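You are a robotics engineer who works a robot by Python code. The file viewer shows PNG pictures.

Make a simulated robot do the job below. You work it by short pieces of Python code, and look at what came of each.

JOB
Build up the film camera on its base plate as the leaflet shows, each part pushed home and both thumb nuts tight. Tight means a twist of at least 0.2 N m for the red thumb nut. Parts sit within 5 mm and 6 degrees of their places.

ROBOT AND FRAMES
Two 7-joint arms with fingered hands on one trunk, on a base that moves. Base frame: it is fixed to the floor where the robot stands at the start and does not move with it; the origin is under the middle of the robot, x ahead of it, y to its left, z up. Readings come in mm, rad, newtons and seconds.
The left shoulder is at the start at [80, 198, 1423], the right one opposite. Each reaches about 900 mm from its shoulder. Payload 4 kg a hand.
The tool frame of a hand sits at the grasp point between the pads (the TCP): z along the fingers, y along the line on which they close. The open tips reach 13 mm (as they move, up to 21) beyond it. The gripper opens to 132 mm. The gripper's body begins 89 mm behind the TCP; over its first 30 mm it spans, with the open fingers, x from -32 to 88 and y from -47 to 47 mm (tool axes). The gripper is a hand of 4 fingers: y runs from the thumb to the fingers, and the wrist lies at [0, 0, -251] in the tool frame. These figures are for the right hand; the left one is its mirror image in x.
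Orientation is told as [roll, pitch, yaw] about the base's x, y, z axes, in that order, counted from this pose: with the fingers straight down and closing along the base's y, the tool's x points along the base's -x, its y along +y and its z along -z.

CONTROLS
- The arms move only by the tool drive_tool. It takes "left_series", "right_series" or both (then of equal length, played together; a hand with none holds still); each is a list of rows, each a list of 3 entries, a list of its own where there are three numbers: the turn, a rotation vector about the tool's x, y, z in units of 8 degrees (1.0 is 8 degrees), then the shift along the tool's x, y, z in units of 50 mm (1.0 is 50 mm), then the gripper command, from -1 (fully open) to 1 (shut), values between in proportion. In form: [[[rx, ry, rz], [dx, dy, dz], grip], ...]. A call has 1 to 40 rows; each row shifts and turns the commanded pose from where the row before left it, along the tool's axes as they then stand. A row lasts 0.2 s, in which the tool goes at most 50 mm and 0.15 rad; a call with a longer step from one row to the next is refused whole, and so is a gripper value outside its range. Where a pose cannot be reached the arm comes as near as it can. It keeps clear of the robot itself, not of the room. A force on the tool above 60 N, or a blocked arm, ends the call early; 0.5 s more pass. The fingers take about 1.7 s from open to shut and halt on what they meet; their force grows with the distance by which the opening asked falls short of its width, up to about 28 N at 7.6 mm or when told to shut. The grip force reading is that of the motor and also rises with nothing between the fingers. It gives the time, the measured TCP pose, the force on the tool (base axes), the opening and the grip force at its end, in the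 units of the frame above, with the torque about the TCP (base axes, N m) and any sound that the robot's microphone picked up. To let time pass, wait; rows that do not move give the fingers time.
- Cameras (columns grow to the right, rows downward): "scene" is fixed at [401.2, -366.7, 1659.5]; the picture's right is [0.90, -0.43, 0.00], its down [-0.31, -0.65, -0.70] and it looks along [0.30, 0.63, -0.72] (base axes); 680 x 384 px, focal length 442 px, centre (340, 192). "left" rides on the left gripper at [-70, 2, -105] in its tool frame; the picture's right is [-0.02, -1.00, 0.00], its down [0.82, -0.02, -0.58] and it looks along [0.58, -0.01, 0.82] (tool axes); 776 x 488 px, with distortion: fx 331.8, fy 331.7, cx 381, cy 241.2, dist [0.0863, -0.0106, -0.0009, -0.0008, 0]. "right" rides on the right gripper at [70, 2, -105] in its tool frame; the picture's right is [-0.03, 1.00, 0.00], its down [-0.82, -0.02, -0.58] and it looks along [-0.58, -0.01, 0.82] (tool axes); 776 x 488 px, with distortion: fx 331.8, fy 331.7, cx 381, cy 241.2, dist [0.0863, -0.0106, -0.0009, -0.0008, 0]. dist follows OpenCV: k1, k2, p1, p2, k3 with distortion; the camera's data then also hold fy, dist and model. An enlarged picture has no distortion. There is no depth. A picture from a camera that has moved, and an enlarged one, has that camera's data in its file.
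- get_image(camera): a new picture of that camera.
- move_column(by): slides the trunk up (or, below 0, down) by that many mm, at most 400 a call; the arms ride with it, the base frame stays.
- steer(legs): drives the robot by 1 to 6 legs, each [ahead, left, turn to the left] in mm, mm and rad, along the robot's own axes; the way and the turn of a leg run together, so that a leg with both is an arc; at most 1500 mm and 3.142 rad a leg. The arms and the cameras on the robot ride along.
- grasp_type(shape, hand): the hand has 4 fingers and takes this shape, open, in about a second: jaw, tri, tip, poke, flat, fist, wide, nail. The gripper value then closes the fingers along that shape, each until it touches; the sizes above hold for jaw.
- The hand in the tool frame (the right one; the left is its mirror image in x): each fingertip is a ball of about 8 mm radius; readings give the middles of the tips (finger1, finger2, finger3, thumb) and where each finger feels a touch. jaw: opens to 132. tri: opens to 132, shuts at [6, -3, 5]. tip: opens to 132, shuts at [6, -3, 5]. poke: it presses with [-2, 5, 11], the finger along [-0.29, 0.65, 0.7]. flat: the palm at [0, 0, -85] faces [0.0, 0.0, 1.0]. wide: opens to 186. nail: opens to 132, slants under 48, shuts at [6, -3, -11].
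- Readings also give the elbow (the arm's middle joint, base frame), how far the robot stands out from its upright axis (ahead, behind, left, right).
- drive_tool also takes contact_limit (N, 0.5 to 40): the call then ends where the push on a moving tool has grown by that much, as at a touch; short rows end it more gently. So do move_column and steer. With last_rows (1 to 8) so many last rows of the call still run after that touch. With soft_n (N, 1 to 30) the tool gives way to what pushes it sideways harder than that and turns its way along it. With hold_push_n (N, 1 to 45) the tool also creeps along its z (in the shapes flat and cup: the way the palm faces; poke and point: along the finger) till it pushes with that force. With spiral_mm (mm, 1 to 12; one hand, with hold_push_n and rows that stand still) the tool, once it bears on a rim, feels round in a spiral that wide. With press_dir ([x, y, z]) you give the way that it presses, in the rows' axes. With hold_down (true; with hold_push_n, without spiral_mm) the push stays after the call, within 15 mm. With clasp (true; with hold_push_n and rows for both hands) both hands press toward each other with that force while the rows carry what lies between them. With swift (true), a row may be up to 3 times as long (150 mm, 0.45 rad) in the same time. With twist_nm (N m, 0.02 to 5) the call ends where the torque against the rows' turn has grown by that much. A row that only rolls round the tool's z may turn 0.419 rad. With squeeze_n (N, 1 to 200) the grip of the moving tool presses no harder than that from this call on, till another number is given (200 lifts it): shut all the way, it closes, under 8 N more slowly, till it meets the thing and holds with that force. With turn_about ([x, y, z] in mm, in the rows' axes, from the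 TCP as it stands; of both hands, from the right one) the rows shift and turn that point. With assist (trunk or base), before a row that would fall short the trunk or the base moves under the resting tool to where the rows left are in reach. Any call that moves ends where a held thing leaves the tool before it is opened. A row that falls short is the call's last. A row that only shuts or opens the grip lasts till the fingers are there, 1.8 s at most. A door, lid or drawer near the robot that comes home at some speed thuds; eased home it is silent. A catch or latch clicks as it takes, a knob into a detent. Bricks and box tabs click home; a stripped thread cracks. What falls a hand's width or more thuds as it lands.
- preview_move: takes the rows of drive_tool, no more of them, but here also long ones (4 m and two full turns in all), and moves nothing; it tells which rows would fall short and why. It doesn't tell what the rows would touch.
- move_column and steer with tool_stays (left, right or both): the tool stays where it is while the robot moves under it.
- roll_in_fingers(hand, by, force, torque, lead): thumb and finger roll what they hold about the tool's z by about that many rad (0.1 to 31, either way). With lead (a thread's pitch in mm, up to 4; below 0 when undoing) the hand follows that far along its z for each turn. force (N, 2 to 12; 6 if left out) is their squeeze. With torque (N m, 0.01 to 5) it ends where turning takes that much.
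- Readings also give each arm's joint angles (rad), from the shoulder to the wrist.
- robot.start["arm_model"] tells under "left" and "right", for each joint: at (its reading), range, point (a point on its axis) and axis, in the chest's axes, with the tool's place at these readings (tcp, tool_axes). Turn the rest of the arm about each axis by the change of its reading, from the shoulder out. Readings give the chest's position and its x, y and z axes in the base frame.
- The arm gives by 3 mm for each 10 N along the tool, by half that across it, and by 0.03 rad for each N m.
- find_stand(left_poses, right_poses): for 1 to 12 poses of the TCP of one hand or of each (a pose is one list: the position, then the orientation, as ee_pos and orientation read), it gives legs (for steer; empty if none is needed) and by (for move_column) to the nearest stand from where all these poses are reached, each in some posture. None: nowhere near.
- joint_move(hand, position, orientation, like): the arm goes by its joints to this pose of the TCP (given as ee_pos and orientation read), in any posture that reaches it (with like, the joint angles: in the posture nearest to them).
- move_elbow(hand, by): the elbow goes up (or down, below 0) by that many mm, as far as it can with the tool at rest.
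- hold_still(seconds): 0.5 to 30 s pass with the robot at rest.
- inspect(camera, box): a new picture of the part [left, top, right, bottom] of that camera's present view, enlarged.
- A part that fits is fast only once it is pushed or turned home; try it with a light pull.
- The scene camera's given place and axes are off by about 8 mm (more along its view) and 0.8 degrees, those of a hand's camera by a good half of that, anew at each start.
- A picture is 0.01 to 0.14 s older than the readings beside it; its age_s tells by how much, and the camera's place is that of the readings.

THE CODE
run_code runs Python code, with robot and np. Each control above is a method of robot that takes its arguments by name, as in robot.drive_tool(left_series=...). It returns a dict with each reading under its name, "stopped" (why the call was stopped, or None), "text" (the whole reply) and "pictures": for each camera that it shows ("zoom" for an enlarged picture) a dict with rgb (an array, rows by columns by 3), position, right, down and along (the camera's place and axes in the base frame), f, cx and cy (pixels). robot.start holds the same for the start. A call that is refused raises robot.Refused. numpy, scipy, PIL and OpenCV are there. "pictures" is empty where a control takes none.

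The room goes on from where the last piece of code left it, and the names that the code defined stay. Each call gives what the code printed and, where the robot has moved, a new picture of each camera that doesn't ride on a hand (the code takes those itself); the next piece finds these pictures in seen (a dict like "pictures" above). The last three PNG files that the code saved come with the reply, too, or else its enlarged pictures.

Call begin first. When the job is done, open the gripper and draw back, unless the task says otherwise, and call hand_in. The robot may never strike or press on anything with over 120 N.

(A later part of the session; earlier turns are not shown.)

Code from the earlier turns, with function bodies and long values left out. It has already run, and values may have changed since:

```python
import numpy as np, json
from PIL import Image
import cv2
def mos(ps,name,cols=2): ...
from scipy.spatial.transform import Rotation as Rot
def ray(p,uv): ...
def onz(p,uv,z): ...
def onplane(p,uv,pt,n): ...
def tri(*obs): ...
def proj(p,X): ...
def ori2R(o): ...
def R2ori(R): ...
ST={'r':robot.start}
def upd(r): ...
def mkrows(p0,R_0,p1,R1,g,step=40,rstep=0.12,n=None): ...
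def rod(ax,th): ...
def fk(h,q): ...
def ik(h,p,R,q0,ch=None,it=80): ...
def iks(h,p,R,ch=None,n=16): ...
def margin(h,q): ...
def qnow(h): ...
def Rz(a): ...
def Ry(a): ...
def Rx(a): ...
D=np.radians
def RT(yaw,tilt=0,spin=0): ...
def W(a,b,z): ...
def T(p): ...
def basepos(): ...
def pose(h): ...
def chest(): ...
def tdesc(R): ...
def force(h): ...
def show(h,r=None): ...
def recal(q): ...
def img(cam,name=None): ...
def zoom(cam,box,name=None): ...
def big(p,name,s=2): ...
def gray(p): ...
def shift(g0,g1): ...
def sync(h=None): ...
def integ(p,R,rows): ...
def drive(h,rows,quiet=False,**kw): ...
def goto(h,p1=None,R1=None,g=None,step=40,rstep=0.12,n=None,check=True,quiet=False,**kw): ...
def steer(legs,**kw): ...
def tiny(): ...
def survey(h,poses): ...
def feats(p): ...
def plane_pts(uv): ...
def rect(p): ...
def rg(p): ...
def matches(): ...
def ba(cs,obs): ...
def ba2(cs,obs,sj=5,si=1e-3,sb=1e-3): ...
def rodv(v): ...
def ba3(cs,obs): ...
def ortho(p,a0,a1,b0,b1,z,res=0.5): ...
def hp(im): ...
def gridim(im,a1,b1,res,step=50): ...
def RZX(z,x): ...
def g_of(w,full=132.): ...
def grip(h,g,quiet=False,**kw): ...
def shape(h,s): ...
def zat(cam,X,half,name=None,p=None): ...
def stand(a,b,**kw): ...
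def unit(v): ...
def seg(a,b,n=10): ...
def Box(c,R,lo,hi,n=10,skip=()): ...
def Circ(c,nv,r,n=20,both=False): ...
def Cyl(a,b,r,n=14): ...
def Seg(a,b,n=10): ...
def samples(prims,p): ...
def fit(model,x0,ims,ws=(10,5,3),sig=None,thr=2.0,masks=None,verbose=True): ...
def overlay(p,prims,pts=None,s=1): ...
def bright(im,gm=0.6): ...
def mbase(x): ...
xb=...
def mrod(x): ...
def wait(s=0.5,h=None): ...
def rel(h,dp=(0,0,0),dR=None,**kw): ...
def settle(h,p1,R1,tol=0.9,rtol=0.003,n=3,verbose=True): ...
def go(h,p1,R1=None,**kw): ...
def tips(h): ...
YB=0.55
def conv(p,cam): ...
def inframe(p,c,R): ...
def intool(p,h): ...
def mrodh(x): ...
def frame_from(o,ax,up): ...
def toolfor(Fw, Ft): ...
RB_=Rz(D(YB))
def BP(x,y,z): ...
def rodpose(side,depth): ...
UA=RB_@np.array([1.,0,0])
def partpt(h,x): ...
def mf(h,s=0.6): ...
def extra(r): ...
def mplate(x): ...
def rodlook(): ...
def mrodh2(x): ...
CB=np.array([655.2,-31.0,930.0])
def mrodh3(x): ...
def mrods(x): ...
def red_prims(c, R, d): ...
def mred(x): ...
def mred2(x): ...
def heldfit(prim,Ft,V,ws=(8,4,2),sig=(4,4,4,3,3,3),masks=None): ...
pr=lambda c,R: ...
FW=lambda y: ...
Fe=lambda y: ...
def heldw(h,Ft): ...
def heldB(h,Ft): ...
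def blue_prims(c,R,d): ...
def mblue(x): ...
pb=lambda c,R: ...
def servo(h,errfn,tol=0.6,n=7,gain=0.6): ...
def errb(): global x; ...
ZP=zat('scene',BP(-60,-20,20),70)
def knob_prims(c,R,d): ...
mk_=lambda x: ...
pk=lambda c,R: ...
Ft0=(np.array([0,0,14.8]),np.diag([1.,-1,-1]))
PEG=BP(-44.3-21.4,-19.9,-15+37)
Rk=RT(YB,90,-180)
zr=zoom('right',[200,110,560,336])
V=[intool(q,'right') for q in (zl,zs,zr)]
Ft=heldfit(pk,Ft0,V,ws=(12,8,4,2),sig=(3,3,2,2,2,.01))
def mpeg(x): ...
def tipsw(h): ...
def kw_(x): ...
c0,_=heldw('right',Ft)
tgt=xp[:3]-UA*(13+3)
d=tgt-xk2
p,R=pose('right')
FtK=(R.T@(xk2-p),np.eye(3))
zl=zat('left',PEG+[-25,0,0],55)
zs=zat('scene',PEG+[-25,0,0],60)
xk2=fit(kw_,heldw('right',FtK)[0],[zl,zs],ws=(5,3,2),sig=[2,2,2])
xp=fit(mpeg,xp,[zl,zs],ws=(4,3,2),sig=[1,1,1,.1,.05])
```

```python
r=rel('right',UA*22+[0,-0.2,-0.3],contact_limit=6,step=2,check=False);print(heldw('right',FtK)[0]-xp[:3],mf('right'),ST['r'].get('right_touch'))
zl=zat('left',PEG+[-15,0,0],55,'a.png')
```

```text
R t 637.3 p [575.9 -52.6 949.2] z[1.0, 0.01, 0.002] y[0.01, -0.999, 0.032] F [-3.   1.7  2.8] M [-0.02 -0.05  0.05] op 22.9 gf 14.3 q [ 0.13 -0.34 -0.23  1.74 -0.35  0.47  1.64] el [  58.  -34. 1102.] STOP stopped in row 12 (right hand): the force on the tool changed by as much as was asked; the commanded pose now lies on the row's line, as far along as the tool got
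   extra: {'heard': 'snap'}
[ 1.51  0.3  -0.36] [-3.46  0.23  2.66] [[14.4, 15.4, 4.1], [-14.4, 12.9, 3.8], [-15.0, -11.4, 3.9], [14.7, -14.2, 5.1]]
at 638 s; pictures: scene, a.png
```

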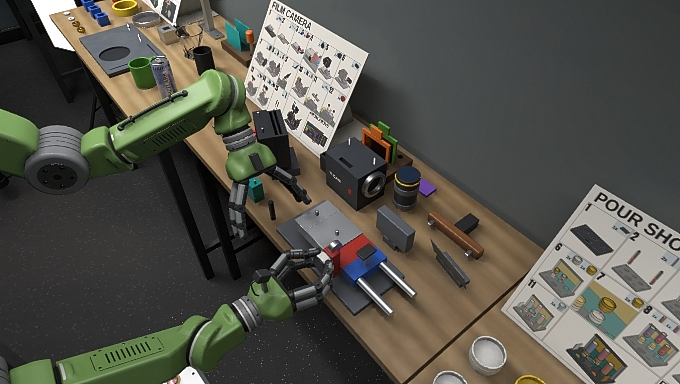

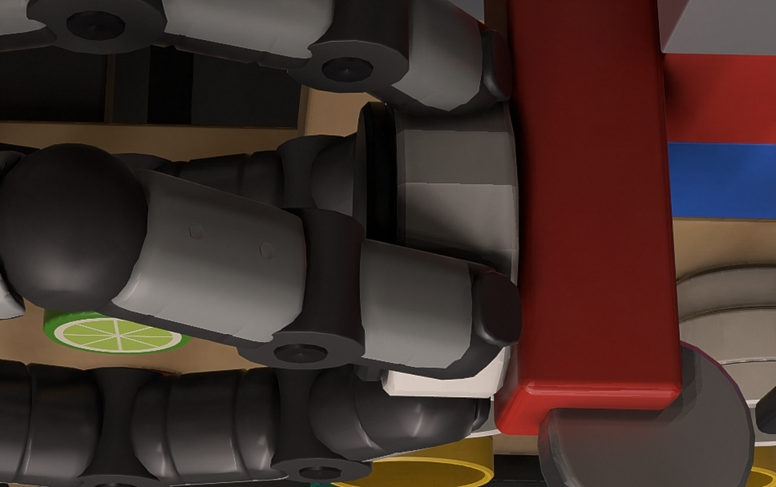

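```python
grip('right',g_of(60),squeeze_n=200,quiet=True);sync('right')
rel('right',-UA*45,step=10,quiet=True);wait()
zl=zat('left',PEG+[-15,0,0],55)
goto('left',[600,200,1090],RT(-60,25,150),quiet=True)
goto('left',[660,330,1150],RT(-20,25,70),quiet=True)
goto('left',[700,400,1200],RT(0,40,0),quiet=True)
goto('right',[560,-51,1050],RT(0,55,-90),quiet=True)
goto('right',[630,0,1090],RT(0,20,0),g=-1,quiet=True)
stand(215,270)
go('right',[830,128,1090],RT(0,0,0));wait()
B1=zat('right',[815,135,930],130)
goto('right',[800,20,1090],RT(90,10,0),quiet=True);wait()
B2=zat('right',[815,110,930],110)
goto('right',[720,-60,1100],RT(90,20,0),quiet=True);wait()
B3=zat('scene',[815,135,920],130)
mos([zl['rgb'],bright(B1['rgb']),bright(B2['rgb']),bright(B3['rgb'])],'a.png')
```

```text
Traceback (most recent call last):
  File "code85", line 2, in <module>
    rel('right',-UA*45,step=10,quiet=True);wait()
    ~~~^^^^^^^^^^^^^^^^^^^^^^^^^^^^^^^^^^^
  File "code30", line 3, in rel
    p,R=CMD[h];return goto(h,p+np.array(dp,float),R if dR is None else dR@R,**kw)
                      ~~~~^^^^^^^^^^^^^^^^^^^^^^^^^^^^^^^^^^^^^^^^^^^^^^^^^^^^^^^
  File "code15", line 27, in goto
    raise RuntimeError(pv['text'].split('\n')[0])
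RuntimeError: right hand would fall short: row 3, 4, 5 (row 3: the arm would meet the robot's body; short by 4.0 mm and 0.0 rad; the last pose is in reach with the trunk moved by -600.0 mm; with assist the robot looks for a place from which the rows are in reach)
at 640 s; pictures: scene
```

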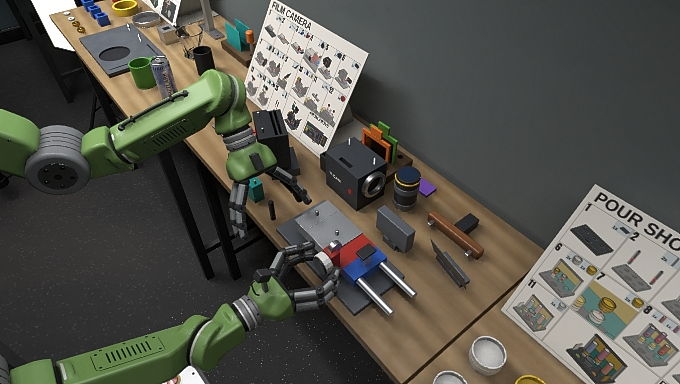

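```python
x=basepos();steer([[-70*np.cos(D(x[2])),70*np.sin(D(x[2])),0]]);show('right');wait()
zl=zat('left',PEG+[-15,0,0],55)
for p_,R_ in (([540,200,1090],RT(-60,25,150)),([600,330,1150],RT(-20,25,70)),([630,400,1200],RT(0,40,0))): goto('left',p_,R_,quiet=True)
rel('right',[10,0,70],quiet=True)
goto('right',[560,-51,1080],RT(0,55,-90),quiet=True)
goto('right',[600,-10,1090],RT(0,20,0),g=-1,quiet=True)
stand(215,270)
go('right',[830,128,1090],RT(0,0,0));wait()
B1=zat('right',[815,135,930],130)
goto('right',[800,20,1090],RT(90,10,0),quiet=True);wait()
B2=zat('right',[815,110,930],110)
goto('right',[740,-80,1100],RT(90,20,0),quiet=True);wait()
B3=zat('scene',[815,135,920],130)
mos([zl['rgb'],bright(B1['rgb']),bright(B2['rgb']),bright(B3['rgb'])],'a.png')
```

```text
base [ 13.71 148.54   2.44] None chest [  10.8   151.82 1418.6 ]
R t 641.4 p [503.7 -53.1 951.1] z[1.0, 0.007, 0.004] y[0.007, -0.999, 0.033] F [-0.6  0.2 -0.4] M [ 0.01 -0.02  0.03] op 60.7 gf 0.1 q [ 0.12 -0.34 -0.23  1.74 -0.35  0.47  1.63] el [ -15.  -35. 1099.] 
base [225.95 265.     0.27] None chest [ 231.09  268.39 1399.4 ]
R t 666.5 p [ 828.9  128.1 1088.6] z[-0.004, -0.002, -1.0] y[-0.002, 1.0, -0.002] F [-0.6 -0.5  0.6] M [ 0.04  0.04 -0.03] op 131.1 gf 0.0 q [-0.1   0.33  1.17  0.41  2.18  2.47  0.72] el [ 529.   94. 1274.]
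at 673 s; pictures: scene, a.png
```

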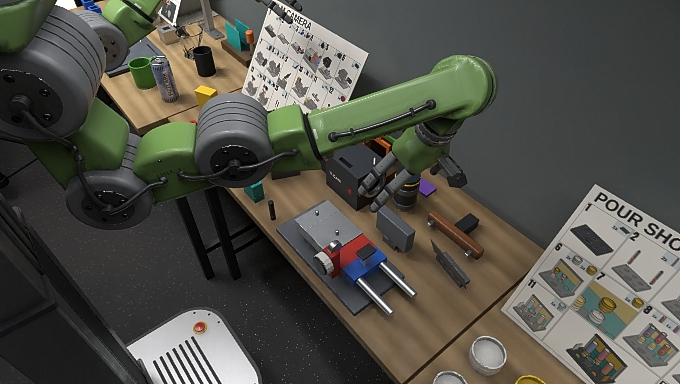

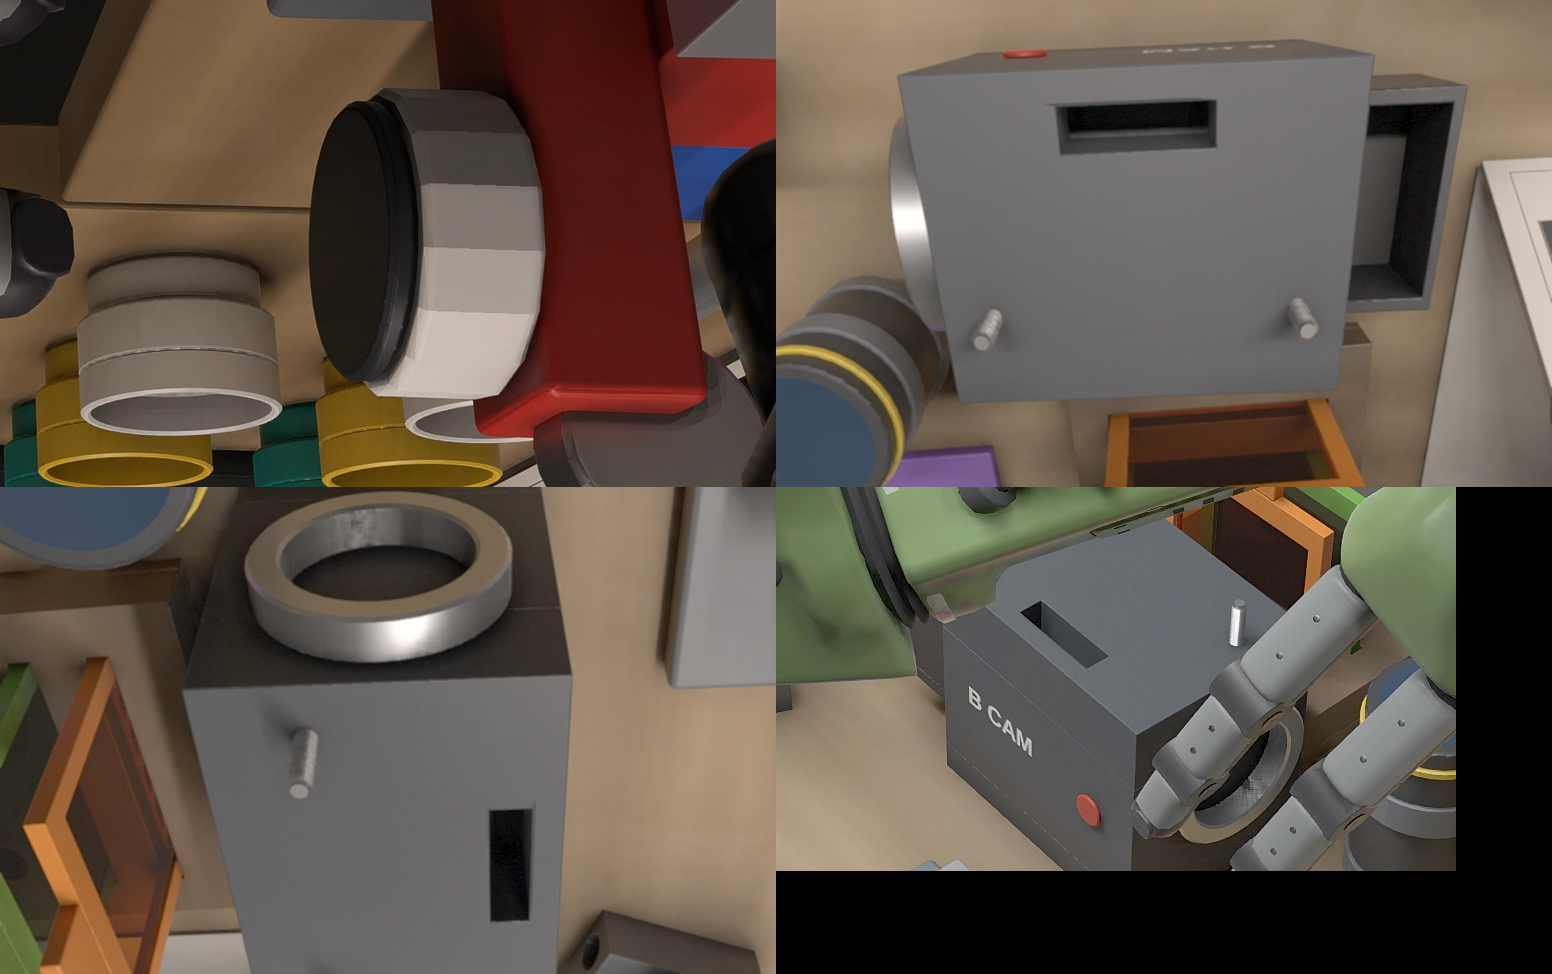

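```python
def o_(u,k): return (u[0]-776*(k%2),u[1]-487*(k//2))
pts={}
for n_,a_,b_,c_ in [('front near top',(901,76),(571,673),(1136,734)),('front far top',(961,402),(186,689),None),('stud front',(983,343),(299,792),(1239,603)),('slot fn',(1057,104),(533,809),(1108,654)),('slot rf',(1216,149),(491,921),None)]:
    ob=[(B1,o_(a_,1)),(B2,o_(b_,2))]+([(B3,o_(c_,3))] if c_ and n_!='slot fn' else [])
    pts[n_]=tri(*ob);print(n_,pts[n_])
zt=pts['front near top'][0][2]
print('rear',onz(B1,o_((1371,55),1),zt),onz(B1,o_((1336,388),1),zt))
def body_prims(c,R,d,detail=True):
    w,L,H,rz,ro,ri,rl=d[:7];c=np.array(c,float)
    o=[Box(c,R,[-w/2,0,0],[w/2,L,H],12),Circ(c+R@[0,-rl,rz],-R[:,1],ro,24),Circ(c+R@[0,-rl,rz],-R[:,1],ri,24)]
    if detail:
        sx,s1,s2,sh,kx,ky,kw,kl=d[7:15]
        for s in (s1,s2): o+=[Cyl(c+R@[sx,s,H+2],c+R@[sx,s,H+sh-1],2.5,5),Circ(c+R@[sx,s,H+sh],R[:,2],2,6)]
        cs_=[c+R@[kx+i*kw/2,ky+j*kl/2,H] for i,j in ((-1,-1),(1,-1),(1,1),(-1,1))]
        o+=[Seg(cs_[i],cs_[(i+1)%4],6) for i in range(4)]
    return o
f0=(pts['front near top'][0]+pts['front far top'][0])/2
mb=lambda x:body_prims([x[0],x[1],860],Rz(D(x[2])),x[3:])
st=pts['stud front'][0]-f0;k1=pts['slot fn'][0]-f0;k2=pts['slot rf'][0]-f0
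xbd=fit(mb,[f0[0],f0[1],0,90,120,zt-860,50,32,23,11,st[0],st[1],120-st[1],st[2],(k1[0]+k2[0])/2,(k1[1]+k2[1])/2,k2[0]-k1[0],k2[1]-k1[1]],[B1,B2,B3],ws=(20,12,6,3,2))
mos([cv2.resize(bright(overlay(q,mb(xbd))),None,fx=.66,fy=.66,interpolation=cv2.INTER_AREA) for q in (B1,B2,B3)],'a.png',3)
```

```text
front near top (array([768.7 ,  68.45, 969.  ]), [0.1, 0.45, 0.45])
front far top (array([857.39,  68.72, 969.6 ]), [0.25, 0.25])
stud front (array([831.14,  83.39, 989.77]), [0.1, 0.15, 0.19])
slot fn (array([776.16, 107.32, 970.01]), [0.1, 0.1])
slot rf (array([787.22, 148.12, 969.96]), [0.46, 0.46])
rear [767.88 186.48 969.  ] [856.85 187.56 969.  ]
fit [813.28  68.07   0.41  89.64 119.26 109.78  52.92  29.43  25.8   11.83  17.99  15.15 105.01  19.88 -30.96  59.86  10.8   40.67] sd [0.05 0.07 0.04 0.08 0.11 0.09 0.4  0.17 0.15 0.22 0.09 0.12 0.15 0.23 0.07 0.1  0.12 0.15] n 391 inl 287
at 673 s; pictures: a.png
```

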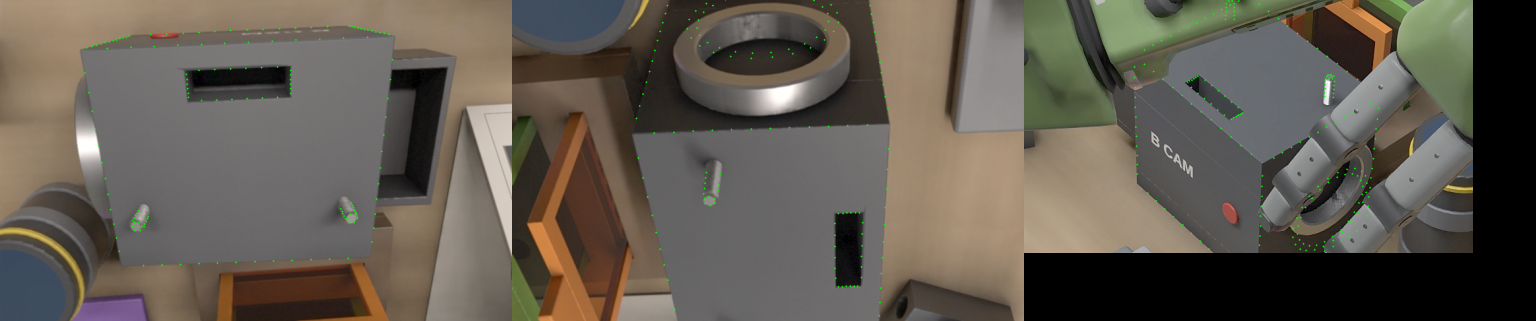

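```python
x0=xbd.copy();x0[6:10]=[66,32,23.5,11]
xbd=fit(mb,x0,[B1,B2,B3],ws=(14,8,4,2));o1=bright(overlay(B2,mb(xbd)))
dbody=xbd[3:].copy();cBo=np.array([xbd[0],xbd[1],860.]);RBo=Rz(D(xbd[2]))
Rg=RT(90+xbd[2],0,0);pg=cBo+RBo@[0,63,110-24+5]
goto('right',pg+[0,0,110],Rg,g=g_of(106),quiet=True)
go('right',pg+[0,0,55],Rg)
r=rel('right',[0,0,-55],contact_limit=4,step=8);assert not r['stopped']
settle('right',pg,Rg,n=2)
r=grip('right',1);print(r.get('right_touch'))
wait();p,R=pose('right');Ft0=(R.T@(cBo-p),R.T@RBo)
r=rel('right',[0,0,20],step=4);print(mf('right'),ST['r'].get('right_touch'))
mos([o1,zat('scene',pg,140)],'a.png')
```

```text
fit [813.28  68.06   0.42  89.63 119.26 109.79  69.71  33.05  24.05  11.08  17.99  15.15 105.01  19.93 -30.95  59.87  10.8   40.68] sd [0.04 0.07 0.04 0.08 0.11 0.09 0.23 0.08 0.08 0.14 0.09 0.12 0.15 0.23 0.07 0.1  0.12 0.15] n 431 inl 329
R t 677.6 p [ 814.3  130.4 1004.7] z[-0.001, -0.0, -1.0] y[-1.0, -0.007, 0.001] F [ 0.6 -0.8 -1. ] M [-0.03  0.02  0.02] op 105.5 gf 0.1 q [-0.11  0.19  1.09  0.49  2.36  2.21 -0.67] el [ 508.   92. 1232.] 
R t 680.2 p [812.  129.9 949.4] z[-0.001, -0.0, -1.0] y[-1.0, -0.007, 0.001] F [-0.4 -0.4  0.1] M [-0.01 -0.02  0.01] op 105.5 gf 0.1 q [-0.11  0.2   0.94  0.53  2.45  2.06 -0.58] el [ 505.   95. 1208.] 
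R t 681.4 p [811.9 132.9 951.2] z[-0.001, -0.0, -1.0] y[-1.0, -0.007, 0.001] F [ 0.8  0.4 -0.3] M [0.   0.02 0.01] op 105.5 gf 0.1 q [-0.12  0.2   0.94  0.53  2.45  2.06 -0.58] el [ 505.   94. 1209.] 
R t 683.2 p [812.2 132.7 950.8] z[0.001, 0.0, -1.0] y[-1.0, -0.007, -0.001] F [0.6 0.7 0.1] M [-0.01  0.03  0.02] op 81.7 gf 28.1 q [-0.12  0.2   0.94  0.53  2.45  2.06 -0.58] el [ 505.   94. 1209.] 
[[17.9, 45.4, 5.1], [-17.8, 44.5, 4.8], [-18.1, -44.8, 5.3], [18.3, -44.0, 5.0]]
R t 685.6 p [813.9 131.9 970.3] z[-0.001, -0.0, -1.0] y[-1.0, -0.007, 0.001] F [  0.7   0.  -10.9] M [ 0.01 -0.02  0.  ] op 81.4 gf 28.3 q [-0.12  0.19  0.99  0.53  2.41  2.12 -0.61] el [ 501.   95. 1216.] 
[  0.13  -0.22 -11.41] [[17.9, 44.9, 4.8], [-17.3, 43.8, 4.6], [-18.3, -44.5, 4.9], [18.1, -45.1, 4.8]]
at 686 s; pictures: scene, a.png
```

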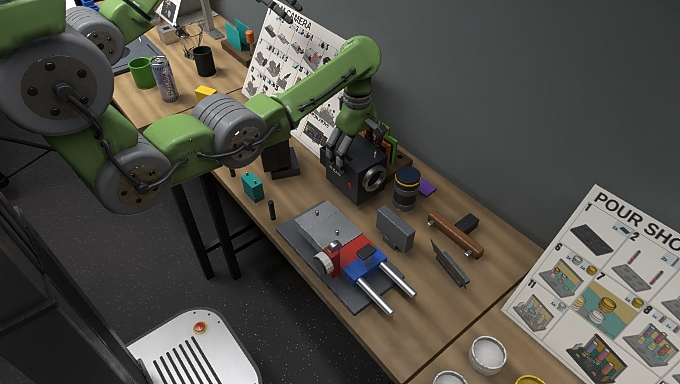

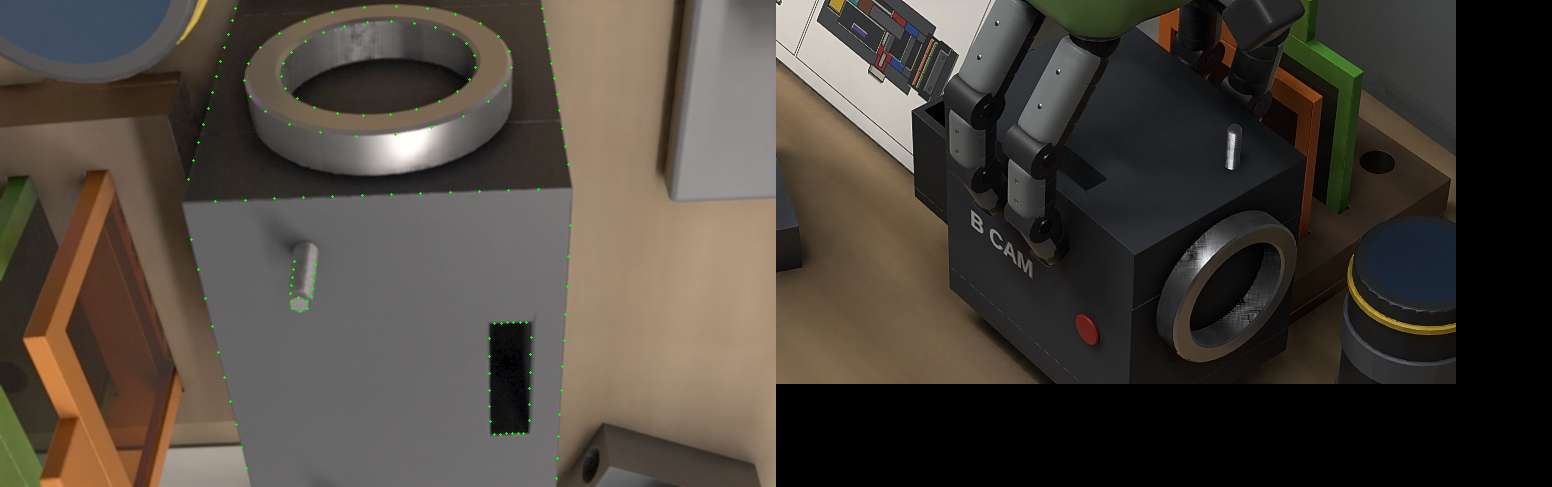

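```python
rel('right',[-10,0,85],step=15,quiet=True)
stand(140,215)
FB=lambda z:(BP(0,0,z),RB_)
p1,R1=toolfor(FB(24),Ft0);print(p1)
goto('right',p1+[0,20,10],R1,step=20,quiet=True);go('right',p1,R1,step=8)
show('left')
goto('left',[660,380,1160],RT(-20,25,70),quiet=True)
goto('left',[580,290,1090],RT(-50,25,150),quiet=True)
goto('left',[520,170,990],RT(-40,36,180));wait()
zl=zat('left',BP(-10,70,10),100);zs=zat('scene',BP(-10,50,40),120);zr=zoom('right',[130,60,630,375])
pbd=lambda c,R:body_prims(c,R,dbody)
V=[intool(q,'right') for q in (zl,zs,zr)]
Ft=heldfit(pbd,Ft0,V,ws=(12,8,4,2))
mos([bright(overlay(q,pbd(*heldw('right',Ft))+mbase(xb))) for q in (zl,zs)],'a.png')
```

```text
base [139.95 219.55   0.38] None chest [ 141.67  213.89 1417.  ]
[ 654.06   33.65 1044.7 ]
R t 694.9 p [ 655.5   33.2 1043.6] z[0.002, -0.001, -1.0] y[-1.0, -0.007, -0.002] F [  0.2   0.3 -10.6] M [ 0.01 -0.    0.02] op 81.4 gf 28.0 q [-0.02 -0.27  1.5   0.66  2.22  2.42 -0.9 ] el [ 351.   24. 1232.] 
L t 694.9 p [ 773.3  443.5 1199.8] z[0.64, -0.018, -0.768] y[0.032, 0.999, 0.004] F [ 0.6 -0.5 -0.1] M [-0.03 -0.01 -0.01] op 131.9 gf 0.1 q [ 0.08 -0.35  1.68  0.84  0.62 -1.77  2.02] el [ 337.  424. 1256.] 
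L t 703.5 p [521.1 175.2 988.5] z[0.446, -0.379, -0.811] y[-0.647, -0.763, 0.001] F [ 0.4  0.  -0.2] M [ 0.01 -0.02  0.  ] op 131.9 gf 0.1 q [-0.68 -0.66  0.71  1.94  0.51 -1.63 -1.11] el [ 177.  451. 1101.] 
fit [-1.47  0.59  1.61 -0.07 -0.44 -0.06] sd [0.11 0.1  0.08 0.06 0.05 0.05] n 231 inl 183
at 704 s; pictures: scene, a.png
```

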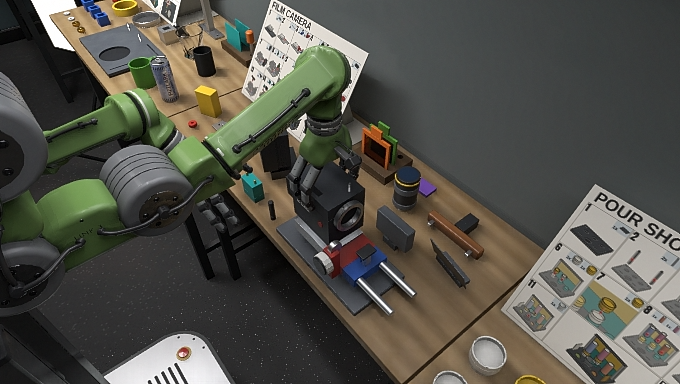

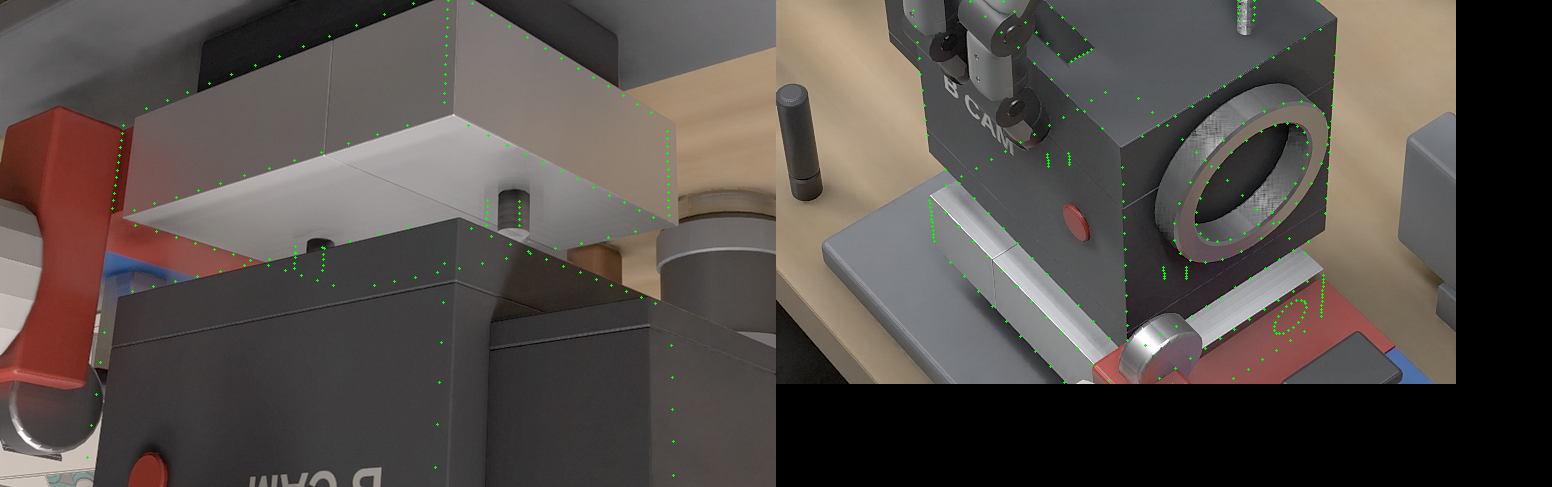

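```python
def reloc(p,prims,ws=(14,8,4,2),sig=(1,1,1,6,6,3),mask=None):
    # moves the camera so that the fixed model fits the picture
    c=p['position'].copy();Rc=np.array([p['right'],p['down'],p['along']]).T
    def m(x):
        dR=Rc@rodv(np.array(x[3:])/1000)@Rc.T
        def f(cam):
            return [((P-c)@dR.T+c+x[:3],Tn@dR.T,V) for g in prims for P,Tn,V in g(cam)]
        return [f]
    x=fit(m,np.zeros(6),[p],ws=ws,sig=sig,masks=[mask])
    dR=Rc@rodv(x[3:]/1000)@Rc.T
    p['position']=c-dR.T@x[:3]
    for k in ('right','down','along'):p[k]=dR.T@p[k]
    return x
BLK=[Box(BP(0,0,0),RB_,[-45,0,-30],[45,120,0],14)]+[Cyl(BP(0,y,1),BP(0,y,10),4,5) for y in (30,100)]
def worldfit(prim,F,V,ws=(12,6,3,2),sig=(4,4,4,1.5,1.5,1.5),masks=None): return heldfit(prim,F,V,ws,sig,masks)
def inB(F): return RB_.T@(F[0]-CB),np.degrees(Rot.from_matrix(RB_.T@F[1]).as_rotvec())
reloc(zl,BLK);reloc(zs,BLK,ws=(5,3,2))
F=worldfit(pbd,heldw('right',Ft),[zl,zs]);print(inB(F),inB(heldw('right',Ft)))
mos([bright(overlay(q,pbd(*F)+BLK)) for q in (zl,zs)],'a.png')
```

```text
fit [-2.54  0.11 -0.47 -1.88 11.99  1.67] sd [0.37 0.28 0.45 1.54 1.18 1.1 ] n 120 inl 74
fit [-0.12  0.05 -0.19 -0.17 -0.71 -1.16] sd [0.95 0.91 0.93 1.03 1.02 2.01] n 48 inl 41
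fit [ 0.66 -0.1   0.12 -0.03 -0.12 -0.21] sd [0.1  0.11 0.08 0.06 0.07 0.06] n 176 inl 148
(array([ 1.6 ,  0.76, 21.68]), array([ 0.35, -0.34, -0.28])) (array([ 0.93,  0.86, 21.56]), array([ 0.39, -0.22, -0.07]))
at 704 s; pictures: a.png
```

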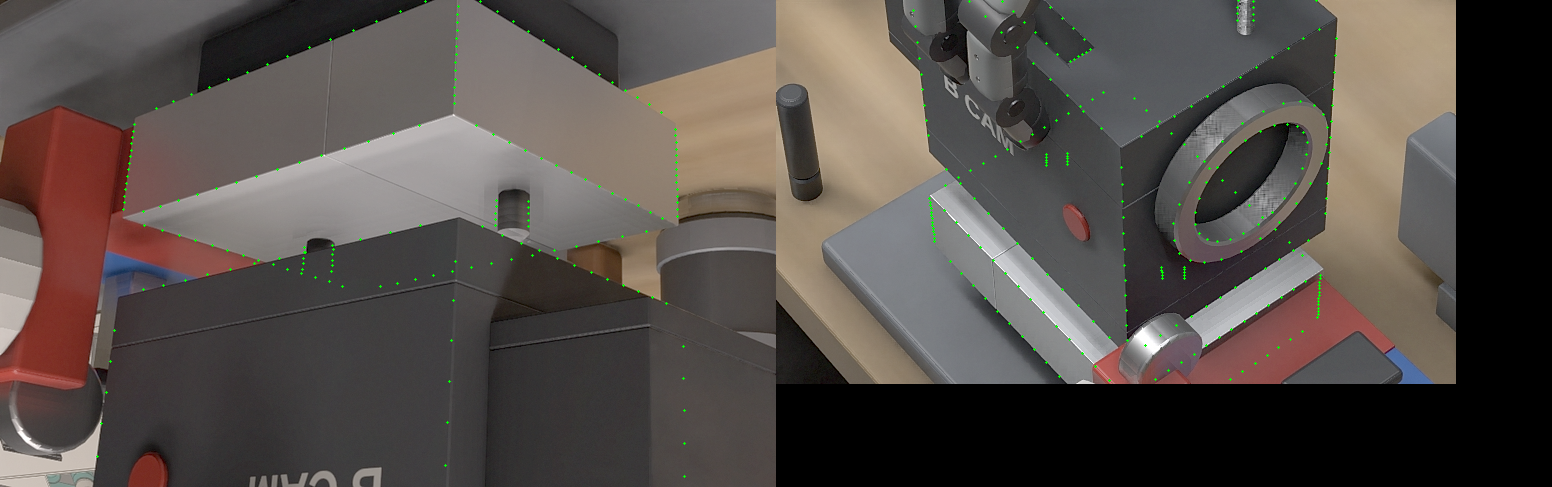

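```python
def correct(h,F,Fw,gain=1.0,**kw):
    # move the hand so that the held frame F goes to Fw
    p,R=pose(h);dR=Fw[1]@F[1].T;pn=Fw[0]+dR@(p-F[0])
    return rel(h,(pn-p)*gain,rodv(Rot.from_matrix(dR).as_rotvec()*gain),check=False,quiet=True,**kw)
def Ftool(h,F): p,R=pose(h);return R.T@(F[0]-p),R.T@F[1]
Ft=Ftool('right',F)
for i in range(3):
    correct('right',F,(BP(0,0.3,15),RB_),step=4);wait()
    zl=zat('left',BP(-10,70,10),100);zs=zat('scene',BP(-10,50,40),120)
    reloc(zl,BLK);reloc(zs,BLK,ws=(5,3,2));F=worldfit(pbd,heldw('right',Ft),[zl,zs]);e=inB(F);print(e)
    if abs(e[0][0])<0.9 and abs(e[0][1]-0.3)<0.9:break
Ft=Ftool('right',F)
r=rel('right',[-0.5*e[0][0],-0.5*(e[0][1]-.3),-21],contact_limit=9,step=2,check=False);print(inB(heldw('right',Ft)),mf('right'))
zl=zat('left',BP(-10,70,10),100,'a.png')
```

```text
fit [-2.57 -0.15 -0.46 -1.84 12.64  1.56] sd [0.35 0.26 0.45 1.52 1.07 1.07] n 113 inl 79
fit [-0.01  0.26 -0.37 -0.3  -0.68 -1.13] sd [0.94 0.92 0.93 1.03 1.03 1.9 ] n 56 inl 46
fit [ 1.52  1.12 -0.23  0.01 -0.22 -0.02] sd [0.1  0.11 0.08 0.06 0.07 0.06] n 182 inl 152
(array([-1.5 ,  0.55, 16.56]), array([ 0.07,  0.13, -0.3 ]))
fit [-2.47 -0.12 -0.38 -1.38 12.66  1.09] sd [0.36 0.26 0.49 1.69 1.05 1.06] n 111 inl 76
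fit [-0.13  0.19 -0.14 -0.34 -0.55 -2.66] sd [0.95 0.93 0.93 1.04 1.03 1.92] n 57 inl 41
fit [ 0.26  0.32  0.57 -0.02 -0.16  0.03] sd [0.1  0.11 0.09 0.06 0.07 0.06] n 185 inl 151
(array([-0.1 ,  0.3 , 15.39]), array([-0.08,  0.07,  0.15]))
R t 709.1 p [ 654.7   33.  1022. ] z[-0.004, -0.007, -1.0] y[-1.0, -0.012, 0.004] F [ 2.1  1.1 -8. ] M [ 0.04 -0.02 -0.1 ] op 81.4 gf 28.2 q [-0.03 -0.28  1.56  0.57  2.25  2.36 -0.86] el [ 351.   24. 1224.] STOP stopped in row 11 (right hand): the force on the tool changed by as much as was asked; the commanded pose now lies on the row's line, as far along as the tool got
(array([0.88, 0.37, 0.82]), array([-0.02, -0.04,  0.04])) [ 2.91  0.73 -9.36]
at 710 s; pictures: scene, a.png
```

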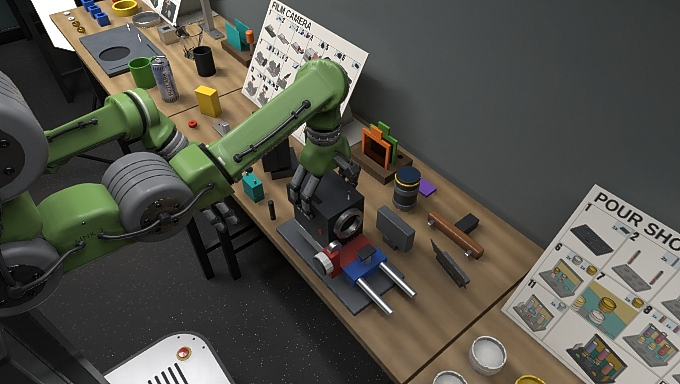

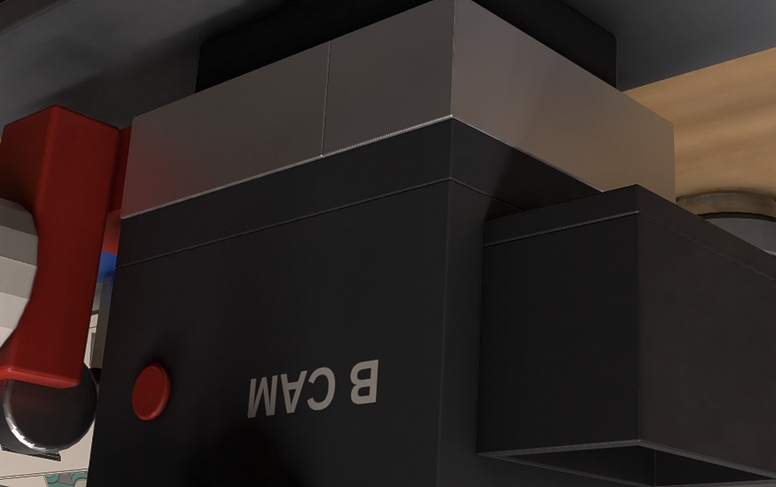

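```python
for i in range(4):
    r=rel('right',[0.3,0,-2.5],step=1,check=False,quiet=True);f=mf('right');print(inB(heldw('right',Ft))[0],f)
    if f[2]>6:break
grip('right',g_of(108),quiet=True);sync('right')
rel('right',[0,0,50],step=10,quiet=True,contact_limit=6)
goto('right',[700,20,1130],RT(60,15,0),quiet=True)
stand(235,150)
goto('right',[850,0,1100],RT(0,0,0),quiet=True);wait()
N1=zat('right',[885,15,910],90)
goto('right',[860,-130,1060],RT(90,10,0),quiet=True);wait()
N2=zat('right',[885,15,905],80)
goto('right',[800,-220,1120],RT(60,25,0),quiet=True);wait()
N3=zat('scene',[890,15,905],100)
mos([bright(q['rgb']) for q in (N1,N2,N3)],'a.png')
```

```text
[ 0.69 -0.04  1.08] [ 2.77 -0.05 -5.74]
[ 0.89 -0.09  0.78] [1.26 0.49 1.16]
[ 0.99 -0.12  0.68] [1.15 0.49 5.77]
[1.56 0.27 0.58] [ 0.58  0.1  10.25]
base [235.48 144.48  -0.19] None chest [ 241.75  142.76 1405.1 ]
at 734 s; pictures: scene, a.png
```

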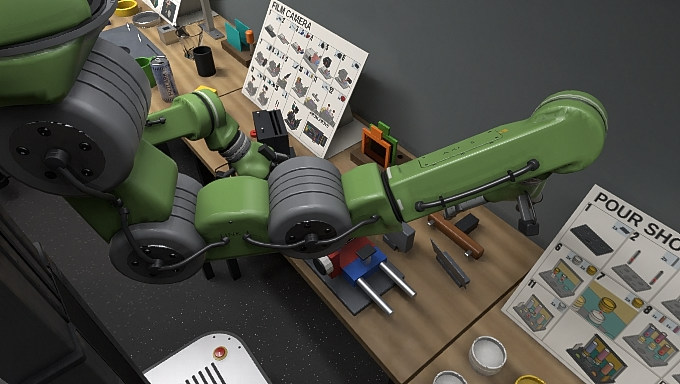

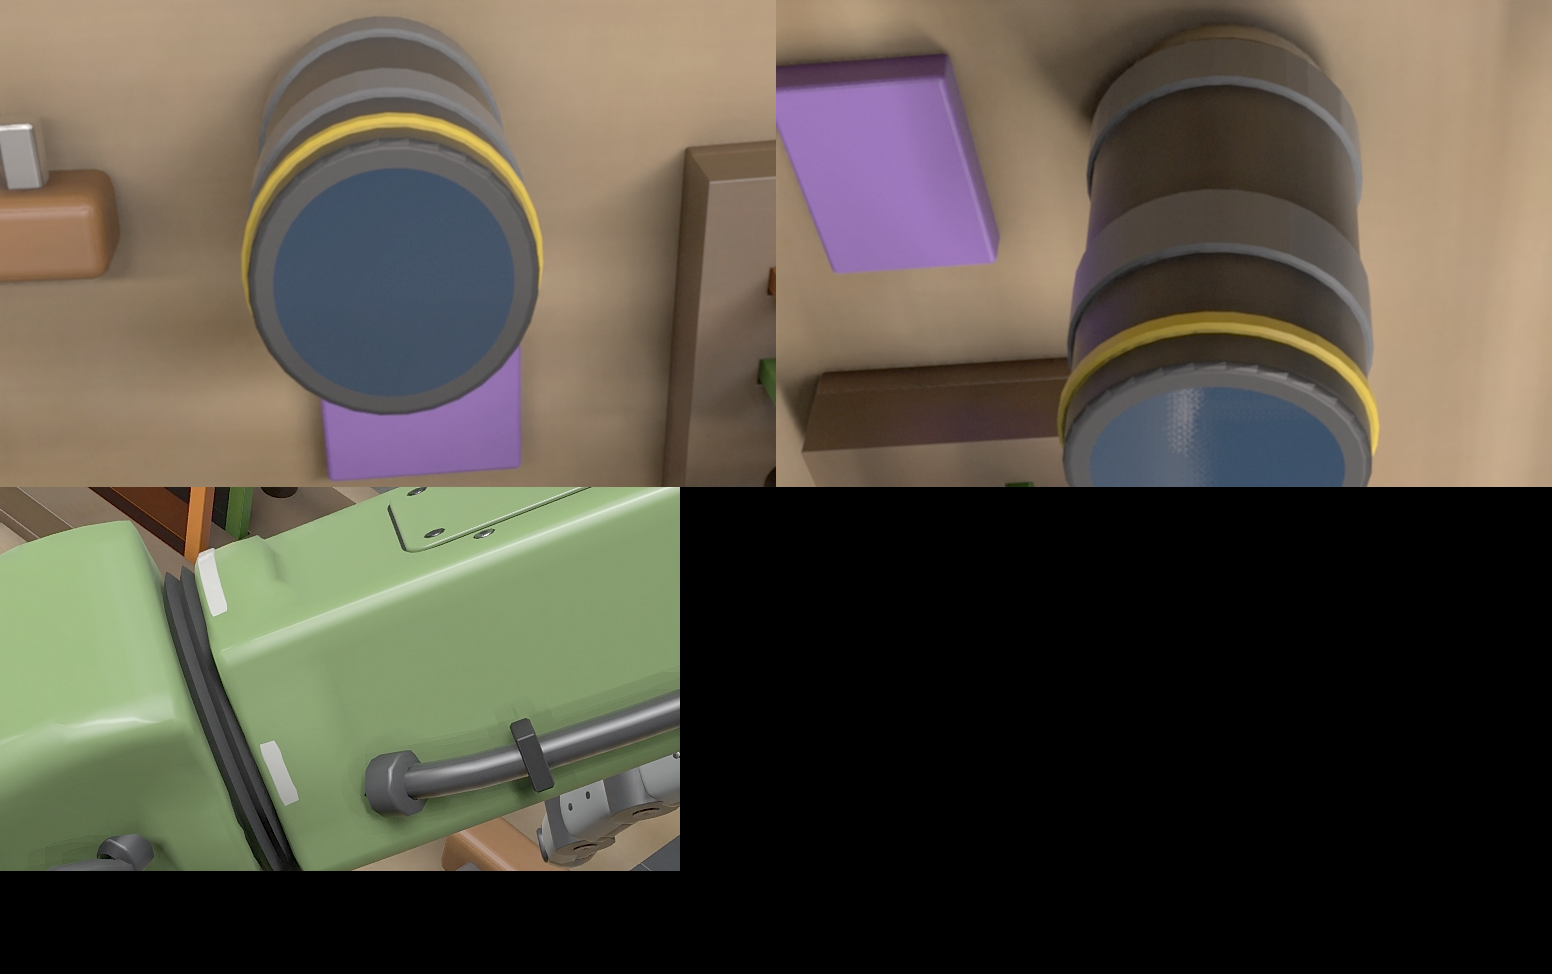

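```python
print(mf('left'));show('left');print(ST['r'].get('left_touch'));print([RB_.T@(t-CB) for t in tipsw('left')])
img('left','a.png');s=img('scene');zoom('scene',[170,90,400,320],'b.png')
```

```text
[-0.04 -0.13  0.02]
L t 734.3 p [612.4  98.2 988.5] z[0.442, -0.387, -0.809] y[-0.653, -0.757, 0.005] F [-0.6 -0.6 -0.5] M [ 0.02  0.01 -0.04] op 131.9 gf 0.1 q [-0.67 -0.69  0.72  1.88  0.48 -1.54 -1.16] el [ 263.  380. 1122.] 
None
[array([-99.14,  82.06,  44.2 ]), array([-77.23,  62.79,  64.27]), array([ 20.76, 173.71,  64.57]), array([ -1.69, 191.84,  43.52])]
at 734 s; pictures: scene, a.png, b.png
```

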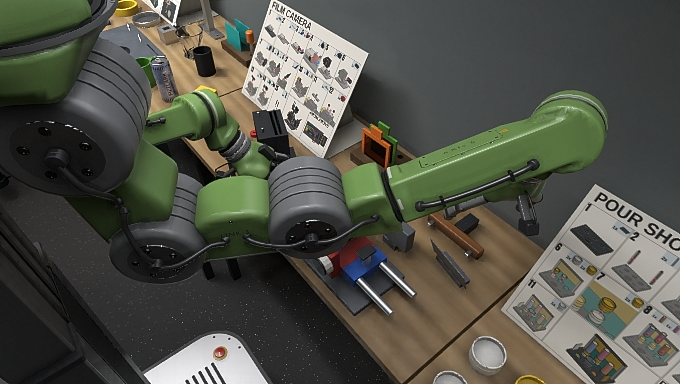

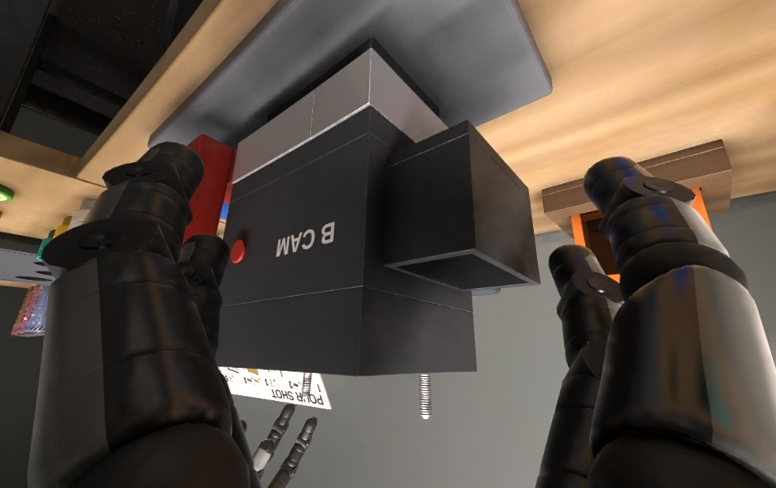

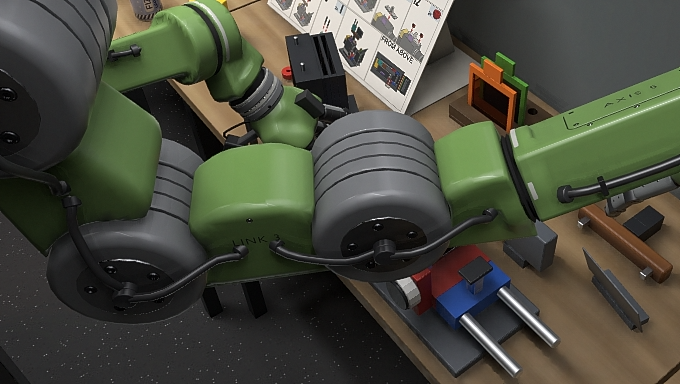

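```python
p,R=pose('left');r=rel('left',-R[:,2]*70,contact_limit=4,step=15);assert not r['stopped']
goto('left',[640,230,1130],RT(-40,30,150),quiet=True)
goto('left',[760,300,1190],RT(-20,30,70),quiet=True)
goto('left',[820,360,1220],RT(0,40,0),quiet=True)
def stand(a,b,low=False,**kw):
    if not low: assert min(pose('left')[0][2],pose('right')[0][2])>1075,'hand low'
    x=basepos();d=Rz(-D(x[2]))@np.array([a-x[0],b-x[1],0]);return steer([[float(d[0]),float(d[1]),float(-D(x[2]))]],**kw)
goto('right',[840,60,1130],RT(0,10,0),quiet=True);wait()
N3=zat('scene',[890,15,905],100)
print(tri((N1,(394,282)),(N2,(1217-776,468))))
Image.fromarray(bright(N3['rgb'])).save('a.png')
```

```text
L t 738.1 p [ 583.9  126.8 1043.7] z[0.44, -0.387, -0.81] y[-0.654, -0.756, 0.006] F [ 0.4 -0.2  0.4] M [ 0.01 -0.02  0.03] op 131.9 gf 0.1 q [-0.65 -0.84  0.83  2.06  0.56 -1.71 -1.1 ] el [ 244.  399. 1142.] 
(array([872.34,  14.42, 965.22]), [0.22, 0.22])
at 749 s; pictures: scene, a.png
```

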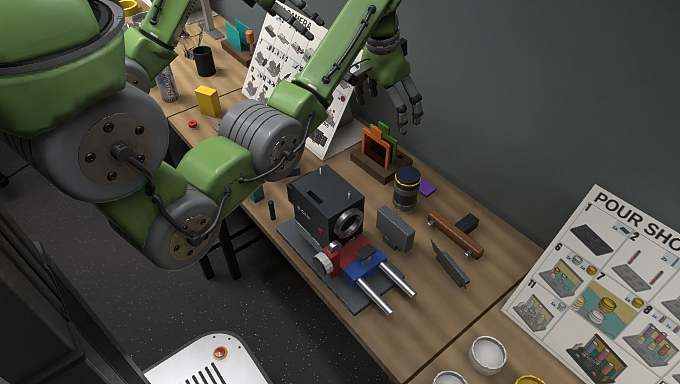

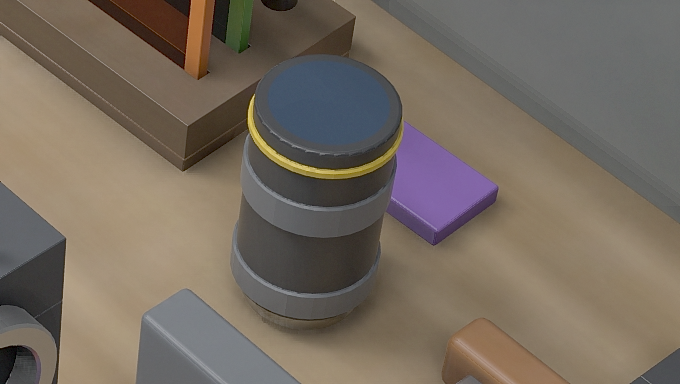

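```python
def lens_prims(c,R,d):
    c=np.array(c,float);z=R[:,2];rb,rr,h1,h2,h3,h4,hy,H,rg=d
    def half(h,r):
        def f(cam):
            P,Tn,V=Circ(c+z*h,z,r,28,True)(cam)[0];return [(P,Tn,((P-c-z*h)*(cam-P)).sum(1)>0)]
        return f
    return [Cyl(c+z*(h2+2),c+z*(h3-2),rb,6),Cyl(c+z*(h1+1),c+z*(h2-1),rr,3),Cyl(c+z*(h3+1),c+z*(h4-1),rr,3),half(h1,rr),half(h3,rr),half(h2,rr-1),half(h4,rr-1),half(hy,rr-.5),Circ(c+z*H,z,rg,24)]
for uv in [(306,318),(306,293),(312,236),(313,208),(322,177)]:
    o,d_=ray(N3,uv);c=np.array([872.3,14.4]);a_=d_[:2]@d_[:2];b_=2*d_[:2]@(o[:2]-c);cc=(o[:2]-c)@(o[:2]-c)-30.7**2;t=(-b_-np.sqrt(b_*b_-4*a_*cc))/2/a_;print((o+t*d_)[2]-860,end=' ')
ml=lambda x:lens_prims([x[0],x[1],860],np.eye(3),x[2:])
xl=fit(ml,[872.3,14.4,29,30.7,19,33,63,78,94,105.2,24.5],[N1,N2,N3],ws=(12,6,3,2))
mos([cv2.resize(bright(overlay(q,ml(xl))),None,fx=.66,fy=.66,interpolation=cv2.INTER_AREA) for q in (N1,N2,N3)],'a.png',3)
chp=(np.array([170,0,1420.]),np.eye(3))
for q in iks('right',BP(0,-70,70),RT(90,90,-180),chp,n=30)[:8]:
    print(q.round(2),(fk('right',q)[2][3]+chp[0]).round(0))
```

```text
15.954710947750641 30.55202385657151 62.8699309905021 78.08789175280515 94.98865138828978 fit [872.52  14.22  28.06  29.11  15.14  29.93  62.54  78.6   92.44 102.56  24.89] sd [0.04 0.05 0.07 0.04 0.19 0.17 0.14 0.13 0.2  0.12 0.06] n 282 inl 144
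[ 0.36  0.56 -0.39  1.13  2.44 -2.48  0.67] [ 390. -252. 1118.]
[ 0.36  0.48 -0.24  1.07  2.44 -2.48  0.68] [ 390. -252. 1116.]
[ 0.36  0.2   0.44  0.56  2.39 -2.46  0.56] [ 401. -256. 1143.]
[ 0.36  0.18  0.66  0.27  2.33 -2.43  0.44] [ 416. -262. 1169.]
[ 0.36  0.38 -0.04  0.95  2.44 -2.48  0.67] [ 390. -252. 1118.]
[ 0.36  0.57 -0.41  1.14  2.43 -2.48  0.67] [ 391. -252. 1118.]
[ 0.36  0.29  0.17  0.81 -2.65  2.47  1.86] [ 393. -253. 1124.]
[ 0.36  0.3   0.14  0.83  2.42 -2.47  0.65] [ 393. -253. 1123.]
at 749 s; pictures: a.png
```

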